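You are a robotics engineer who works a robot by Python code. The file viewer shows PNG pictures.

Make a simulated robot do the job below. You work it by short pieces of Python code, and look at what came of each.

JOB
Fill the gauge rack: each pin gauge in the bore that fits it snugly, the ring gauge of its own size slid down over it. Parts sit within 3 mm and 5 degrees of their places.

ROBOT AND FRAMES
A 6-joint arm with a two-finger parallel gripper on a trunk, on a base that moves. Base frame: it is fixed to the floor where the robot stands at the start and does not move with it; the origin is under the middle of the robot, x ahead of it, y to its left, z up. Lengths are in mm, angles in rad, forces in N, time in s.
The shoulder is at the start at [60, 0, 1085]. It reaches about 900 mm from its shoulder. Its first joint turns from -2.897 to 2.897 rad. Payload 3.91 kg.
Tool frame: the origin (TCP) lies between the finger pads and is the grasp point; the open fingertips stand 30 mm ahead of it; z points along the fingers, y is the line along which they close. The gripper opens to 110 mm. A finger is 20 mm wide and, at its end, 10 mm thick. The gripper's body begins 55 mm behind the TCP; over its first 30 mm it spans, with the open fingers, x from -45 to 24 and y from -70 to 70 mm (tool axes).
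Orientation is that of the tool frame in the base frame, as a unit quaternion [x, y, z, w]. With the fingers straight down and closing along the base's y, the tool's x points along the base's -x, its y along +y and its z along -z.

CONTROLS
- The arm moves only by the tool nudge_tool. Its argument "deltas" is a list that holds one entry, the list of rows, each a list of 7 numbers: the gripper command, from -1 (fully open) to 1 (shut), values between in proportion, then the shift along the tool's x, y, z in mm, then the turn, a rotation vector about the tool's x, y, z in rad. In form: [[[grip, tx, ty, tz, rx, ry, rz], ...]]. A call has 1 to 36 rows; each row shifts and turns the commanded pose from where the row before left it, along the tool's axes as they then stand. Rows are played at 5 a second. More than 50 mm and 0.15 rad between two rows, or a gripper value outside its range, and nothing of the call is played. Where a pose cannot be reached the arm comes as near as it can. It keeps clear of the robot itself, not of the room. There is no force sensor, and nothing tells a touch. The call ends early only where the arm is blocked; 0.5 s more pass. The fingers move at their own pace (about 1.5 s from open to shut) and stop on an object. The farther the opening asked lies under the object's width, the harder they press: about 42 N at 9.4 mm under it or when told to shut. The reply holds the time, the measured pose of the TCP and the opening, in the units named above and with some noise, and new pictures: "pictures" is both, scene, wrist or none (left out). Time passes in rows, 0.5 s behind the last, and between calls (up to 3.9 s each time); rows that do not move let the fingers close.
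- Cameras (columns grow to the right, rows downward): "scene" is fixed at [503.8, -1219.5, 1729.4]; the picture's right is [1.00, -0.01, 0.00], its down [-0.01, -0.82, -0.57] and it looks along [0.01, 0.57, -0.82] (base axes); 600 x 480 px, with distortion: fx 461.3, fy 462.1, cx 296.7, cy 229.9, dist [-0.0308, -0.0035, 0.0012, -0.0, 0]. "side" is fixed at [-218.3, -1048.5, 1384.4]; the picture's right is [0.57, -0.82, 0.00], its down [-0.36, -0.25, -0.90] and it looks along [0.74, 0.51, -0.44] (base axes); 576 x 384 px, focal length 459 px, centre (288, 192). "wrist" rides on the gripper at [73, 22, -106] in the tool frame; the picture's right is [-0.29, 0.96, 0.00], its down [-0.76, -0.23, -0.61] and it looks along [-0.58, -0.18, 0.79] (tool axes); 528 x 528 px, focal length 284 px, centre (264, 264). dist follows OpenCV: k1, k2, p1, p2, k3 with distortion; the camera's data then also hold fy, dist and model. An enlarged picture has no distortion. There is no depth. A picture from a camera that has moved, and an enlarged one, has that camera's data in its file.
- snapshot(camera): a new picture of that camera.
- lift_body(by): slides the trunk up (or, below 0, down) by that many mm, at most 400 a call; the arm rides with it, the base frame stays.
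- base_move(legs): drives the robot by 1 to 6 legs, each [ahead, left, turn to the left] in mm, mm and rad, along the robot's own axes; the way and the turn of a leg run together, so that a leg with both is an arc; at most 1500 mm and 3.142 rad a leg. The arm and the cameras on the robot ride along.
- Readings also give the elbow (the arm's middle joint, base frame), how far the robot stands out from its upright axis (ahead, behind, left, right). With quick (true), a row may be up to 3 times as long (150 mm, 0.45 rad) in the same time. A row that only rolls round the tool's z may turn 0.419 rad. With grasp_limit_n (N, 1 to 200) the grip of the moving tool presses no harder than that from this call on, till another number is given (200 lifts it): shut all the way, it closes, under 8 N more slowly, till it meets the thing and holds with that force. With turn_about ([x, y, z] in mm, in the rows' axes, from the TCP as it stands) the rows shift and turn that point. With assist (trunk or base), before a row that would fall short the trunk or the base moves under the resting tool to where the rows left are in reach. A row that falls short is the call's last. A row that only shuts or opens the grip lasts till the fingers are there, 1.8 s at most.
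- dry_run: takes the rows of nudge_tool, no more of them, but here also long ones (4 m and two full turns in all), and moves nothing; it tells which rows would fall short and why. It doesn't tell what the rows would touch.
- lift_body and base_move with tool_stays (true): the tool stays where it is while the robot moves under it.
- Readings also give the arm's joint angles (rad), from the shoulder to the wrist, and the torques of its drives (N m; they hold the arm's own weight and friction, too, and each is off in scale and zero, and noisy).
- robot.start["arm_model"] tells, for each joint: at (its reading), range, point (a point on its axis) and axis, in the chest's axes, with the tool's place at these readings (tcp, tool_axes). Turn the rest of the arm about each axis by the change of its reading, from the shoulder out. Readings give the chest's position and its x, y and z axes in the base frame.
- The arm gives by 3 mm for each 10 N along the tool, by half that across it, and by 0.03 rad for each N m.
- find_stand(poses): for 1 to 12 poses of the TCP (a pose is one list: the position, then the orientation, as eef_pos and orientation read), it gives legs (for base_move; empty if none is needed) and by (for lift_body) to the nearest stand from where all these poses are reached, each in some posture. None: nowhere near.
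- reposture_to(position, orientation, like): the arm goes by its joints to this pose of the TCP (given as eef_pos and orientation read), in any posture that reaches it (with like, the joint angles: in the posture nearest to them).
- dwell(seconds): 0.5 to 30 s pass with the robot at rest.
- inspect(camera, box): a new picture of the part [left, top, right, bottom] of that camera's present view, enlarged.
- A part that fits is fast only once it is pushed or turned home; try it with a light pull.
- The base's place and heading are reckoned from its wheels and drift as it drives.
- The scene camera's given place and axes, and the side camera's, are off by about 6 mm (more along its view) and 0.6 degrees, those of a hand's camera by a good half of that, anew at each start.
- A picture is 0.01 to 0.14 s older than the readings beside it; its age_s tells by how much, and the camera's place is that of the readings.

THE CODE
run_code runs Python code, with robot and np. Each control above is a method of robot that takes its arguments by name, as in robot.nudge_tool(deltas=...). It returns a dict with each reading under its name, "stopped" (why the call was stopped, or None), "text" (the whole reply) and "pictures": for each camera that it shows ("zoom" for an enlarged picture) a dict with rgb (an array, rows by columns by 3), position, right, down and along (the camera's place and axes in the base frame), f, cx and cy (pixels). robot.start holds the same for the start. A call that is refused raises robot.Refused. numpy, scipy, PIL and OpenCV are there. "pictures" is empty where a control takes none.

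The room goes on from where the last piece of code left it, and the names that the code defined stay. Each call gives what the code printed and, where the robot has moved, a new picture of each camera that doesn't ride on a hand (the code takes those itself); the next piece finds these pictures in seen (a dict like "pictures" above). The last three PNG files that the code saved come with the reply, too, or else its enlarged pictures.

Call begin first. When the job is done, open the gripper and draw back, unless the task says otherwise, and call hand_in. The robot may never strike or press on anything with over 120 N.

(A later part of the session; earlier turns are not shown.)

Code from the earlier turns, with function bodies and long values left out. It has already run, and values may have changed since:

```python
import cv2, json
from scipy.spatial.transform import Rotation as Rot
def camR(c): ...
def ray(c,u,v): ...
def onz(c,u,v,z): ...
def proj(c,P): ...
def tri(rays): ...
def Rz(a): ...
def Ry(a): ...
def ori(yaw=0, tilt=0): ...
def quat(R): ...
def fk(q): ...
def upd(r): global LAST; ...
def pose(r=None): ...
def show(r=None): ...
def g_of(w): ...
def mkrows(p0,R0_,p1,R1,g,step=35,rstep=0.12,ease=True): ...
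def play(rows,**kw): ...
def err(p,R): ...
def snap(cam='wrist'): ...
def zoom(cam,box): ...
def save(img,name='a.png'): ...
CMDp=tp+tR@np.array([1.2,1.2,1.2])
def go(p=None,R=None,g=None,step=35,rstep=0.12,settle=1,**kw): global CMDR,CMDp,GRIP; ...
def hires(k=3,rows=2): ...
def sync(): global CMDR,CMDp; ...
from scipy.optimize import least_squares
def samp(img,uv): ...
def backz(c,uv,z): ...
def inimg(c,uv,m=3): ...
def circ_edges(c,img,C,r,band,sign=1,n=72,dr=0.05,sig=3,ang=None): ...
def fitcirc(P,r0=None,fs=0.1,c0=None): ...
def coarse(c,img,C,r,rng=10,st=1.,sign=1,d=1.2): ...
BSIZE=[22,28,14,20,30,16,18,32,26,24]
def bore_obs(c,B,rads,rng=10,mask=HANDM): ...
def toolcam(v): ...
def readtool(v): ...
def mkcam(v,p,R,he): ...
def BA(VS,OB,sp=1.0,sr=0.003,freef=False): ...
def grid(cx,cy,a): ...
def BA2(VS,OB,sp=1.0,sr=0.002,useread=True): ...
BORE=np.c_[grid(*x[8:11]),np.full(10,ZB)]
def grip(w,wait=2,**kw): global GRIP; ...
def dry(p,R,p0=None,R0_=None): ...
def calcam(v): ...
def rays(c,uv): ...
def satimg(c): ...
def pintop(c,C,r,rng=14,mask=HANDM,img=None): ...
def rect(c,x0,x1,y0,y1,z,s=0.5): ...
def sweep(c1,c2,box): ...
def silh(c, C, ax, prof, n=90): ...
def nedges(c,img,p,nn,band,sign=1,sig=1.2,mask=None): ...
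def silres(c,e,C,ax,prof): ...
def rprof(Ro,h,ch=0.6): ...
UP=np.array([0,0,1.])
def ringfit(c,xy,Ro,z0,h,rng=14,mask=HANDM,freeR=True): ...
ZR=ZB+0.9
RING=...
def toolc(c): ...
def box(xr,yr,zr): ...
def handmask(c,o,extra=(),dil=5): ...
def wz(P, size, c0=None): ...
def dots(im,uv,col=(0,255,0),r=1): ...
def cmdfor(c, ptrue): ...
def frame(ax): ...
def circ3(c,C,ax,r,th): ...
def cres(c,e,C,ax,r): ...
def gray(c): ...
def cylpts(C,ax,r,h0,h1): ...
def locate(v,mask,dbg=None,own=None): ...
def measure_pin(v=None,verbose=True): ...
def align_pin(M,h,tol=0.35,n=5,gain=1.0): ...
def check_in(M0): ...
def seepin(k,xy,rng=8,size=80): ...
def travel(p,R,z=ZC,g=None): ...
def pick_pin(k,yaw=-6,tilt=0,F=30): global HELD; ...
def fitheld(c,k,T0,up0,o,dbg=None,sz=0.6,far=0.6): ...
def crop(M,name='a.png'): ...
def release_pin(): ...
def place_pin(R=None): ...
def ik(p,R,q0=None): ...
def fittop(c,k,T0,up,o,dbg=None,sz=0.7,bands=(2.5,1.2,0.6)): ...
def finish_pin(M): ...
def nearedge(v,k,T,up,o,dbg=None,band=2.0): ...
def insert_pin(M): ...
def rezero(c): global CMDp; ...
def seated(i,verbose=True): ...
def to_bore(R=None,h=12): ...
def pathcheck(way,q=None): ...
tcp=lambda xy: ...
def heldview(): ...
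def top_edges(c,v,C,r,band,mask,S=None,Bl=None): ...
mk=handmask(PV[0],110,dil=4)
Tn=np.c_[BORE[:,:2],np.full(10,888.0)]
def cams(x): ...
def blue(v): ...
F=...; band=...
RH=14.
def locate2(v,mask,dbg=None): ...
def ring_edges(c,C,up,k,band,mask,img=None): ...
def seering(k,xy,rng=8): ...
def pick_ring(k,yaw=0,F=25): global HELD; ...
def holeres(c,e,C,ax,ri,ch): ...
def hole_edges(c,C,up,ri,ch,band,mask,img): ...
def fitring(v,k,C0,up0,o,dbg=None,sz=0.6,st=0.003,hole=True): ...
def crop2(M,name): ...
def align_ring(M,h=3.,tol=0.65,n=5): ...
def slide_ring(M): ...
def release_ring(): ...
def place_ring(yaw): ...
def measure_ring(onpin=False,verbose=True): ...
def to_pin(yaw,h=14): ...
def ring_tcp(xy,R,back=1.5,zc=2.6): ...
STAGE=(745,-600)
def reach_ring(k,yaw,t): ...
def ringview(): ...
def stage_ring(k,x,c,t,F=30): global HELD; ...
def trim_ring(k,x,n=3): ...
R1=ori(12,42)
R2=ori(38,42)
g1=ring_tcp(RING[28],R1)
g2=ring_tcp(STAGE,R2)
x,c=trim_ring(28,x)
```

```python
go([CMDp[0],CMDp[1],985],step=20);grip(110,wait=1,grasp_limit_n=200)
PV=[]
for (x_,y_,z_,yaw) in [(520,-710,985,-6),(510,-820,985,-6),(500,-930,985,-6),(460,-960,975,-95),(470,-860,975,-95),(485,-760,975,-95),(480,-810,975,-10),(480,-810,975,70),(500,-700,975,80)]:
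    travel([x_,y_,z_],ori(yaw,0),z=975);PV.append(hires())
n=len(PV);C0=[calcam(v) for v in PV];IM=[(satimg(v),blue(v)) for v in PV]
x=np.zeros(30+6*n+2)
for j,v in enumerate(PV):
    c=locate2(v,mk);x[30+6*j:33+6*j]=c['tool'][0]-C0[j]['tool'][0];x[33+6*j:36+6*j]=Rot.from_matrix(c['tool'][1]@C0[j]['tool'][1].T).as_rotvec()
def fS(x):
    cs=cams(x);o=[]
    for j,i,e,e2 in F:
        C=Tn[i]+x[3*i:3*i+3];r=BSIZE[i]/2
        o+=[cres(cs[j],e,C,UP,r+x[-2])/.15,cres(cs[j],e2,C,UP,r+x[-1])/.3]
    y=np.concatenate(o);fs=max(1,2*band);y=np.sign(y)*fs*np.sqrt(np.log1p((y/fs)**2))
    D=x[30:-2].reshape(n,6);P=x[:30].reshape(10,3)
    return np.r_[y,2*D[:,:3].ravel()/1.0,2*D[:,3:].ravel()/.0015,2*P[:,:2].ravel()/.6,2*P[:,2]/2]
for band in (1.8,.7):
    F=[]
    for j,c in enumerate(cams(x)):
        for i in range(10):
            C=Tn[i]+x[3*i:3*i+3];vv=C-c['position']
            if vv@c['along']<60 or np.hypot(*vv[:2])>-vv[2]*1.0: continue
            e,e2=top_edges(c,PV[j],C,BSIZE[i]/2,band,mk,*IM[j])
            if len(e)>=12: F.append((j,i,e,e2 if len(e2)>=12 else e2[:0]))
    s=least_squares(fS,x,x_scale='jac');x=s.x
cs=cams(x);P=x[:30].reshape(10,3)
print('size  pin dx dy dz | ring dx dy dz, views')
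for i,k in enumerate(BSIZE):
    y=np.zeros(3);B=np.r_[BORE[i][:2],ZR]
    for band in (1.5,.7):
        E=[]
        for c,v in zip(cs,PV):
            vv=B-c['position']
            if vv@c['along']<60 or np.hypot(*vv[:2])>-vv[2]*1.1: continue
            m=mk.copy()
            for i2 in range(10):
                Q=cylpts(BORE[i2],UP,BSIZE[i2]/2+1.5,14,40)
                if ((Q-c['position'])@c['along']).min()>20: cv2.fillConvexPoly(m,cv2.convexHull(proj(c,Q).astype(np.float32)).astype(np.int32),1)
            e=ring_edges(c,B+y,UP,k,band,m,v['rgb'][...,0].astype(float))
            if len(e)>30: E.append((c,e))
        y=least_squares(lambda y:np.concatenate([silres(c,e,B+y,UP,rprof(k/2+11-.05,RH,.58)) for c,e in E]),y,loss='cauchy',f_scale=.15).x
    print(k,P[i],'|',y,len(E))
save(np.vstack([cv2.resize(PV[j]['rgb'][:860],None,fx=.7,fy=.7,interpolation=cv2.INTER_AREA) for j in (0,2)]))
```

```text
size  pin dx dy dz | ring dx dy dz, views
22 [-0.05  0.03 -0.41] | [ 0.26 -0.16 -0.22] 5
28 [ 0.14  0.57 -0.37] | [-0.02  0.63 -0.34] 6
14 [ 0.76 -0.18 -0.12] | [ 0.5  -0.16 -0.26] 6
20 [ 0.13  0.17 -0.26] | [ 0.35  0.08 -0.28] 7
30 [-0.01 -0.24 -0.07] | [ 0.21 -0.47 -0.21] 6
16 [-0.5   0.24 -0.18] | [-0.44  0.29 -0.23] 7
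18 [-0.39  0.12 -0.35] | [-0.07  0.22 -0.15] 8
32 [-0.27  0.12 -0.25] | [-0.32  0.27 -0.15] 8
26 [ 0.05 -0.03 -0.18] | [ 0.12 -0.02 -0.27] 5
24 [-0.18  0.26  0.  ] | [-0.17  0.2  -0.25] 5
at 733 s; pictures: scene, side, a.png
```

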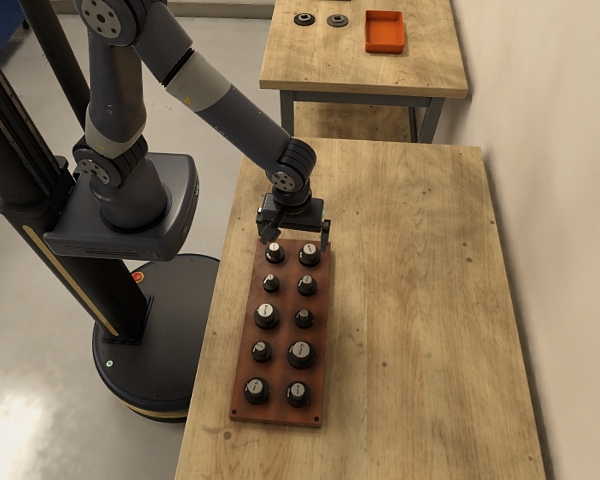

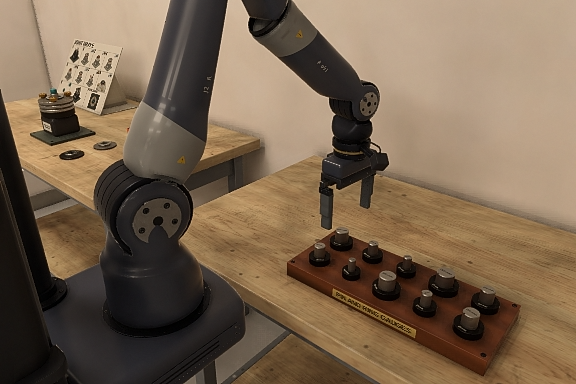

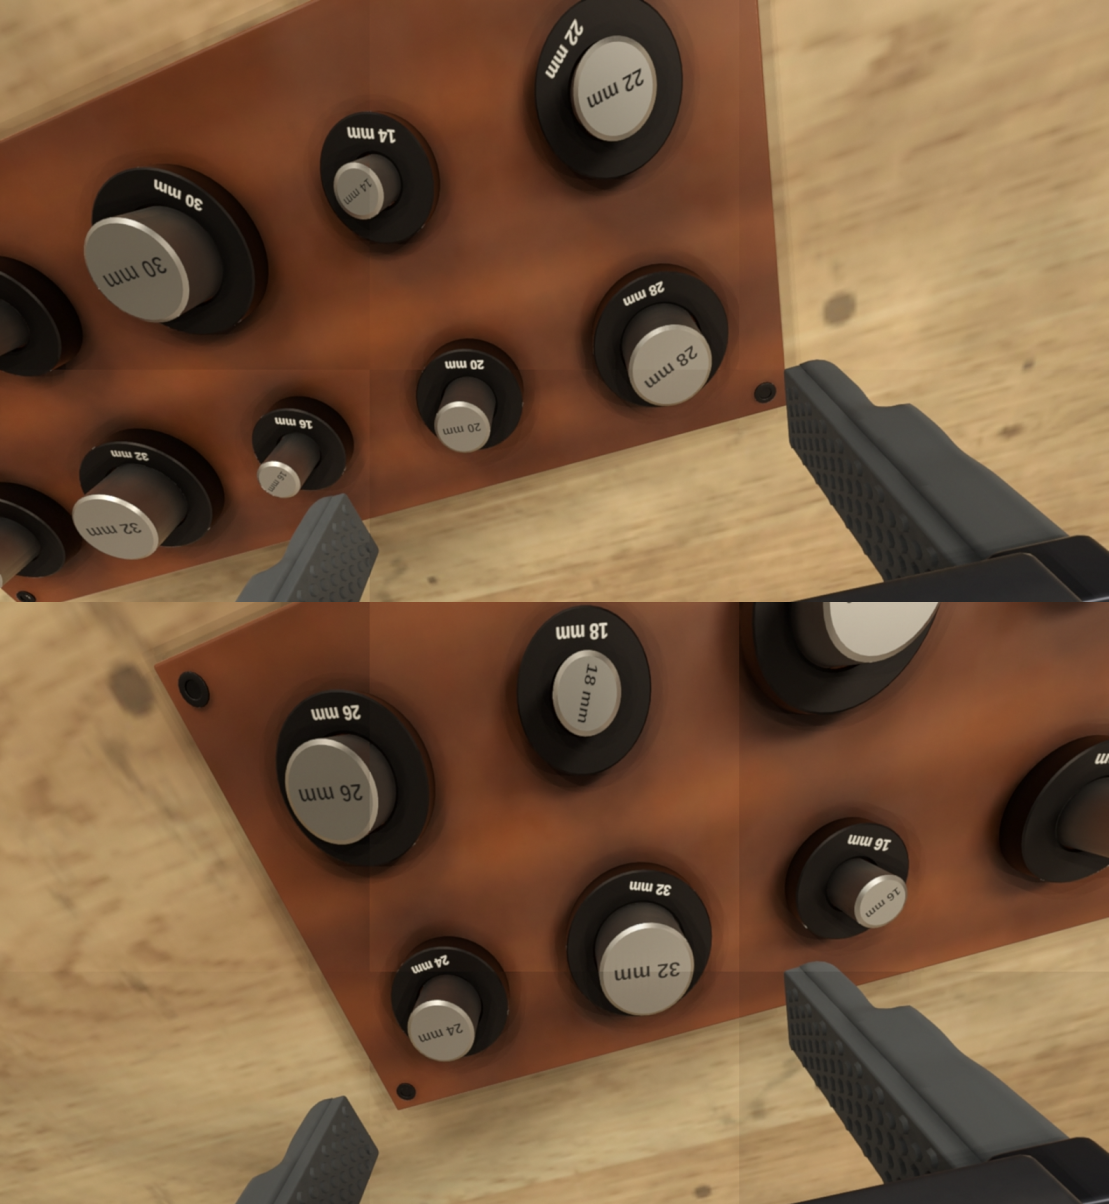

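```python
go([500,-700,1080],step=25);go([500,-480,1130],ori(0,0))
upd(robot.dwell(seconds=2));show()
a=zoom('scene',[190,230,390,430])['rgb'];b=zoom('side',[270,200,540,380])['rgb']
save(a,'a.png');save(b,'b.png')
```

```text
t 740.6 pos [498.6, -479.3, 1129.5] q [-0.002, 1.0, -0.001, 0.002] open 109.8 J [-0.323, 0.218, 0.0, 1.6, -0.002, 1.319, 0.216] T [-0.2, -5.73, 0.04, -7.36, -0.01, -0.13, 0.09] chest [79.2, -553.2, 1084.3] base [82.4, -553.0, -0.104]
at 741 s; pictures: scene, side, a.png, b.png
```

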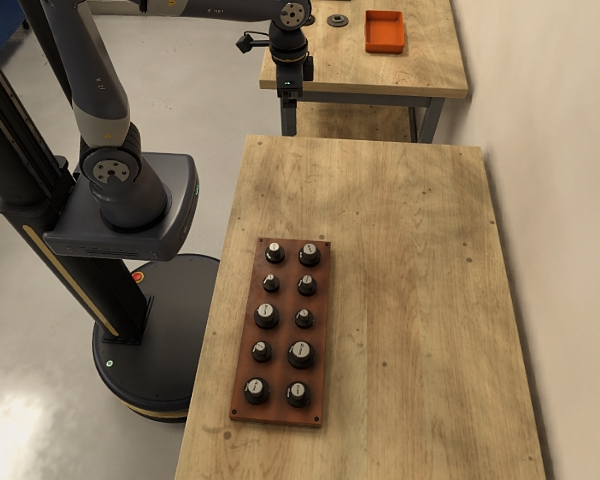

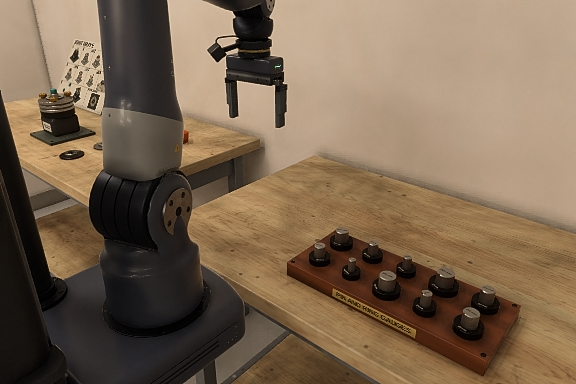

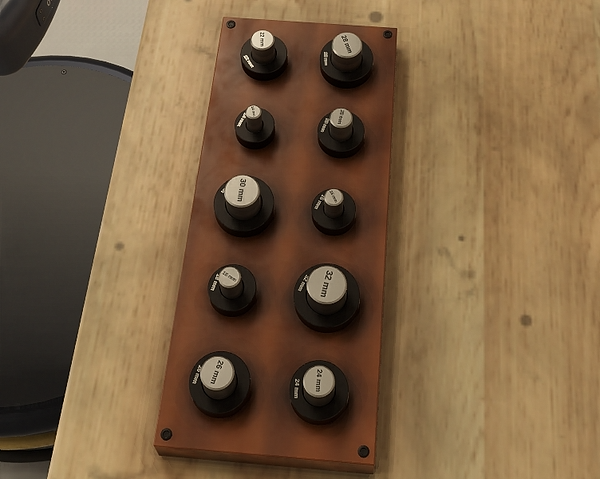

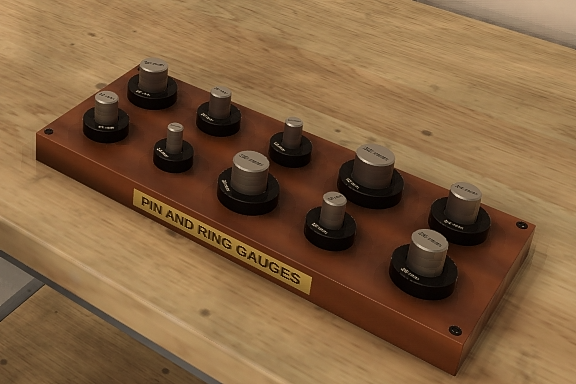

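Request:
hand_in()

```text
Handed in.
```

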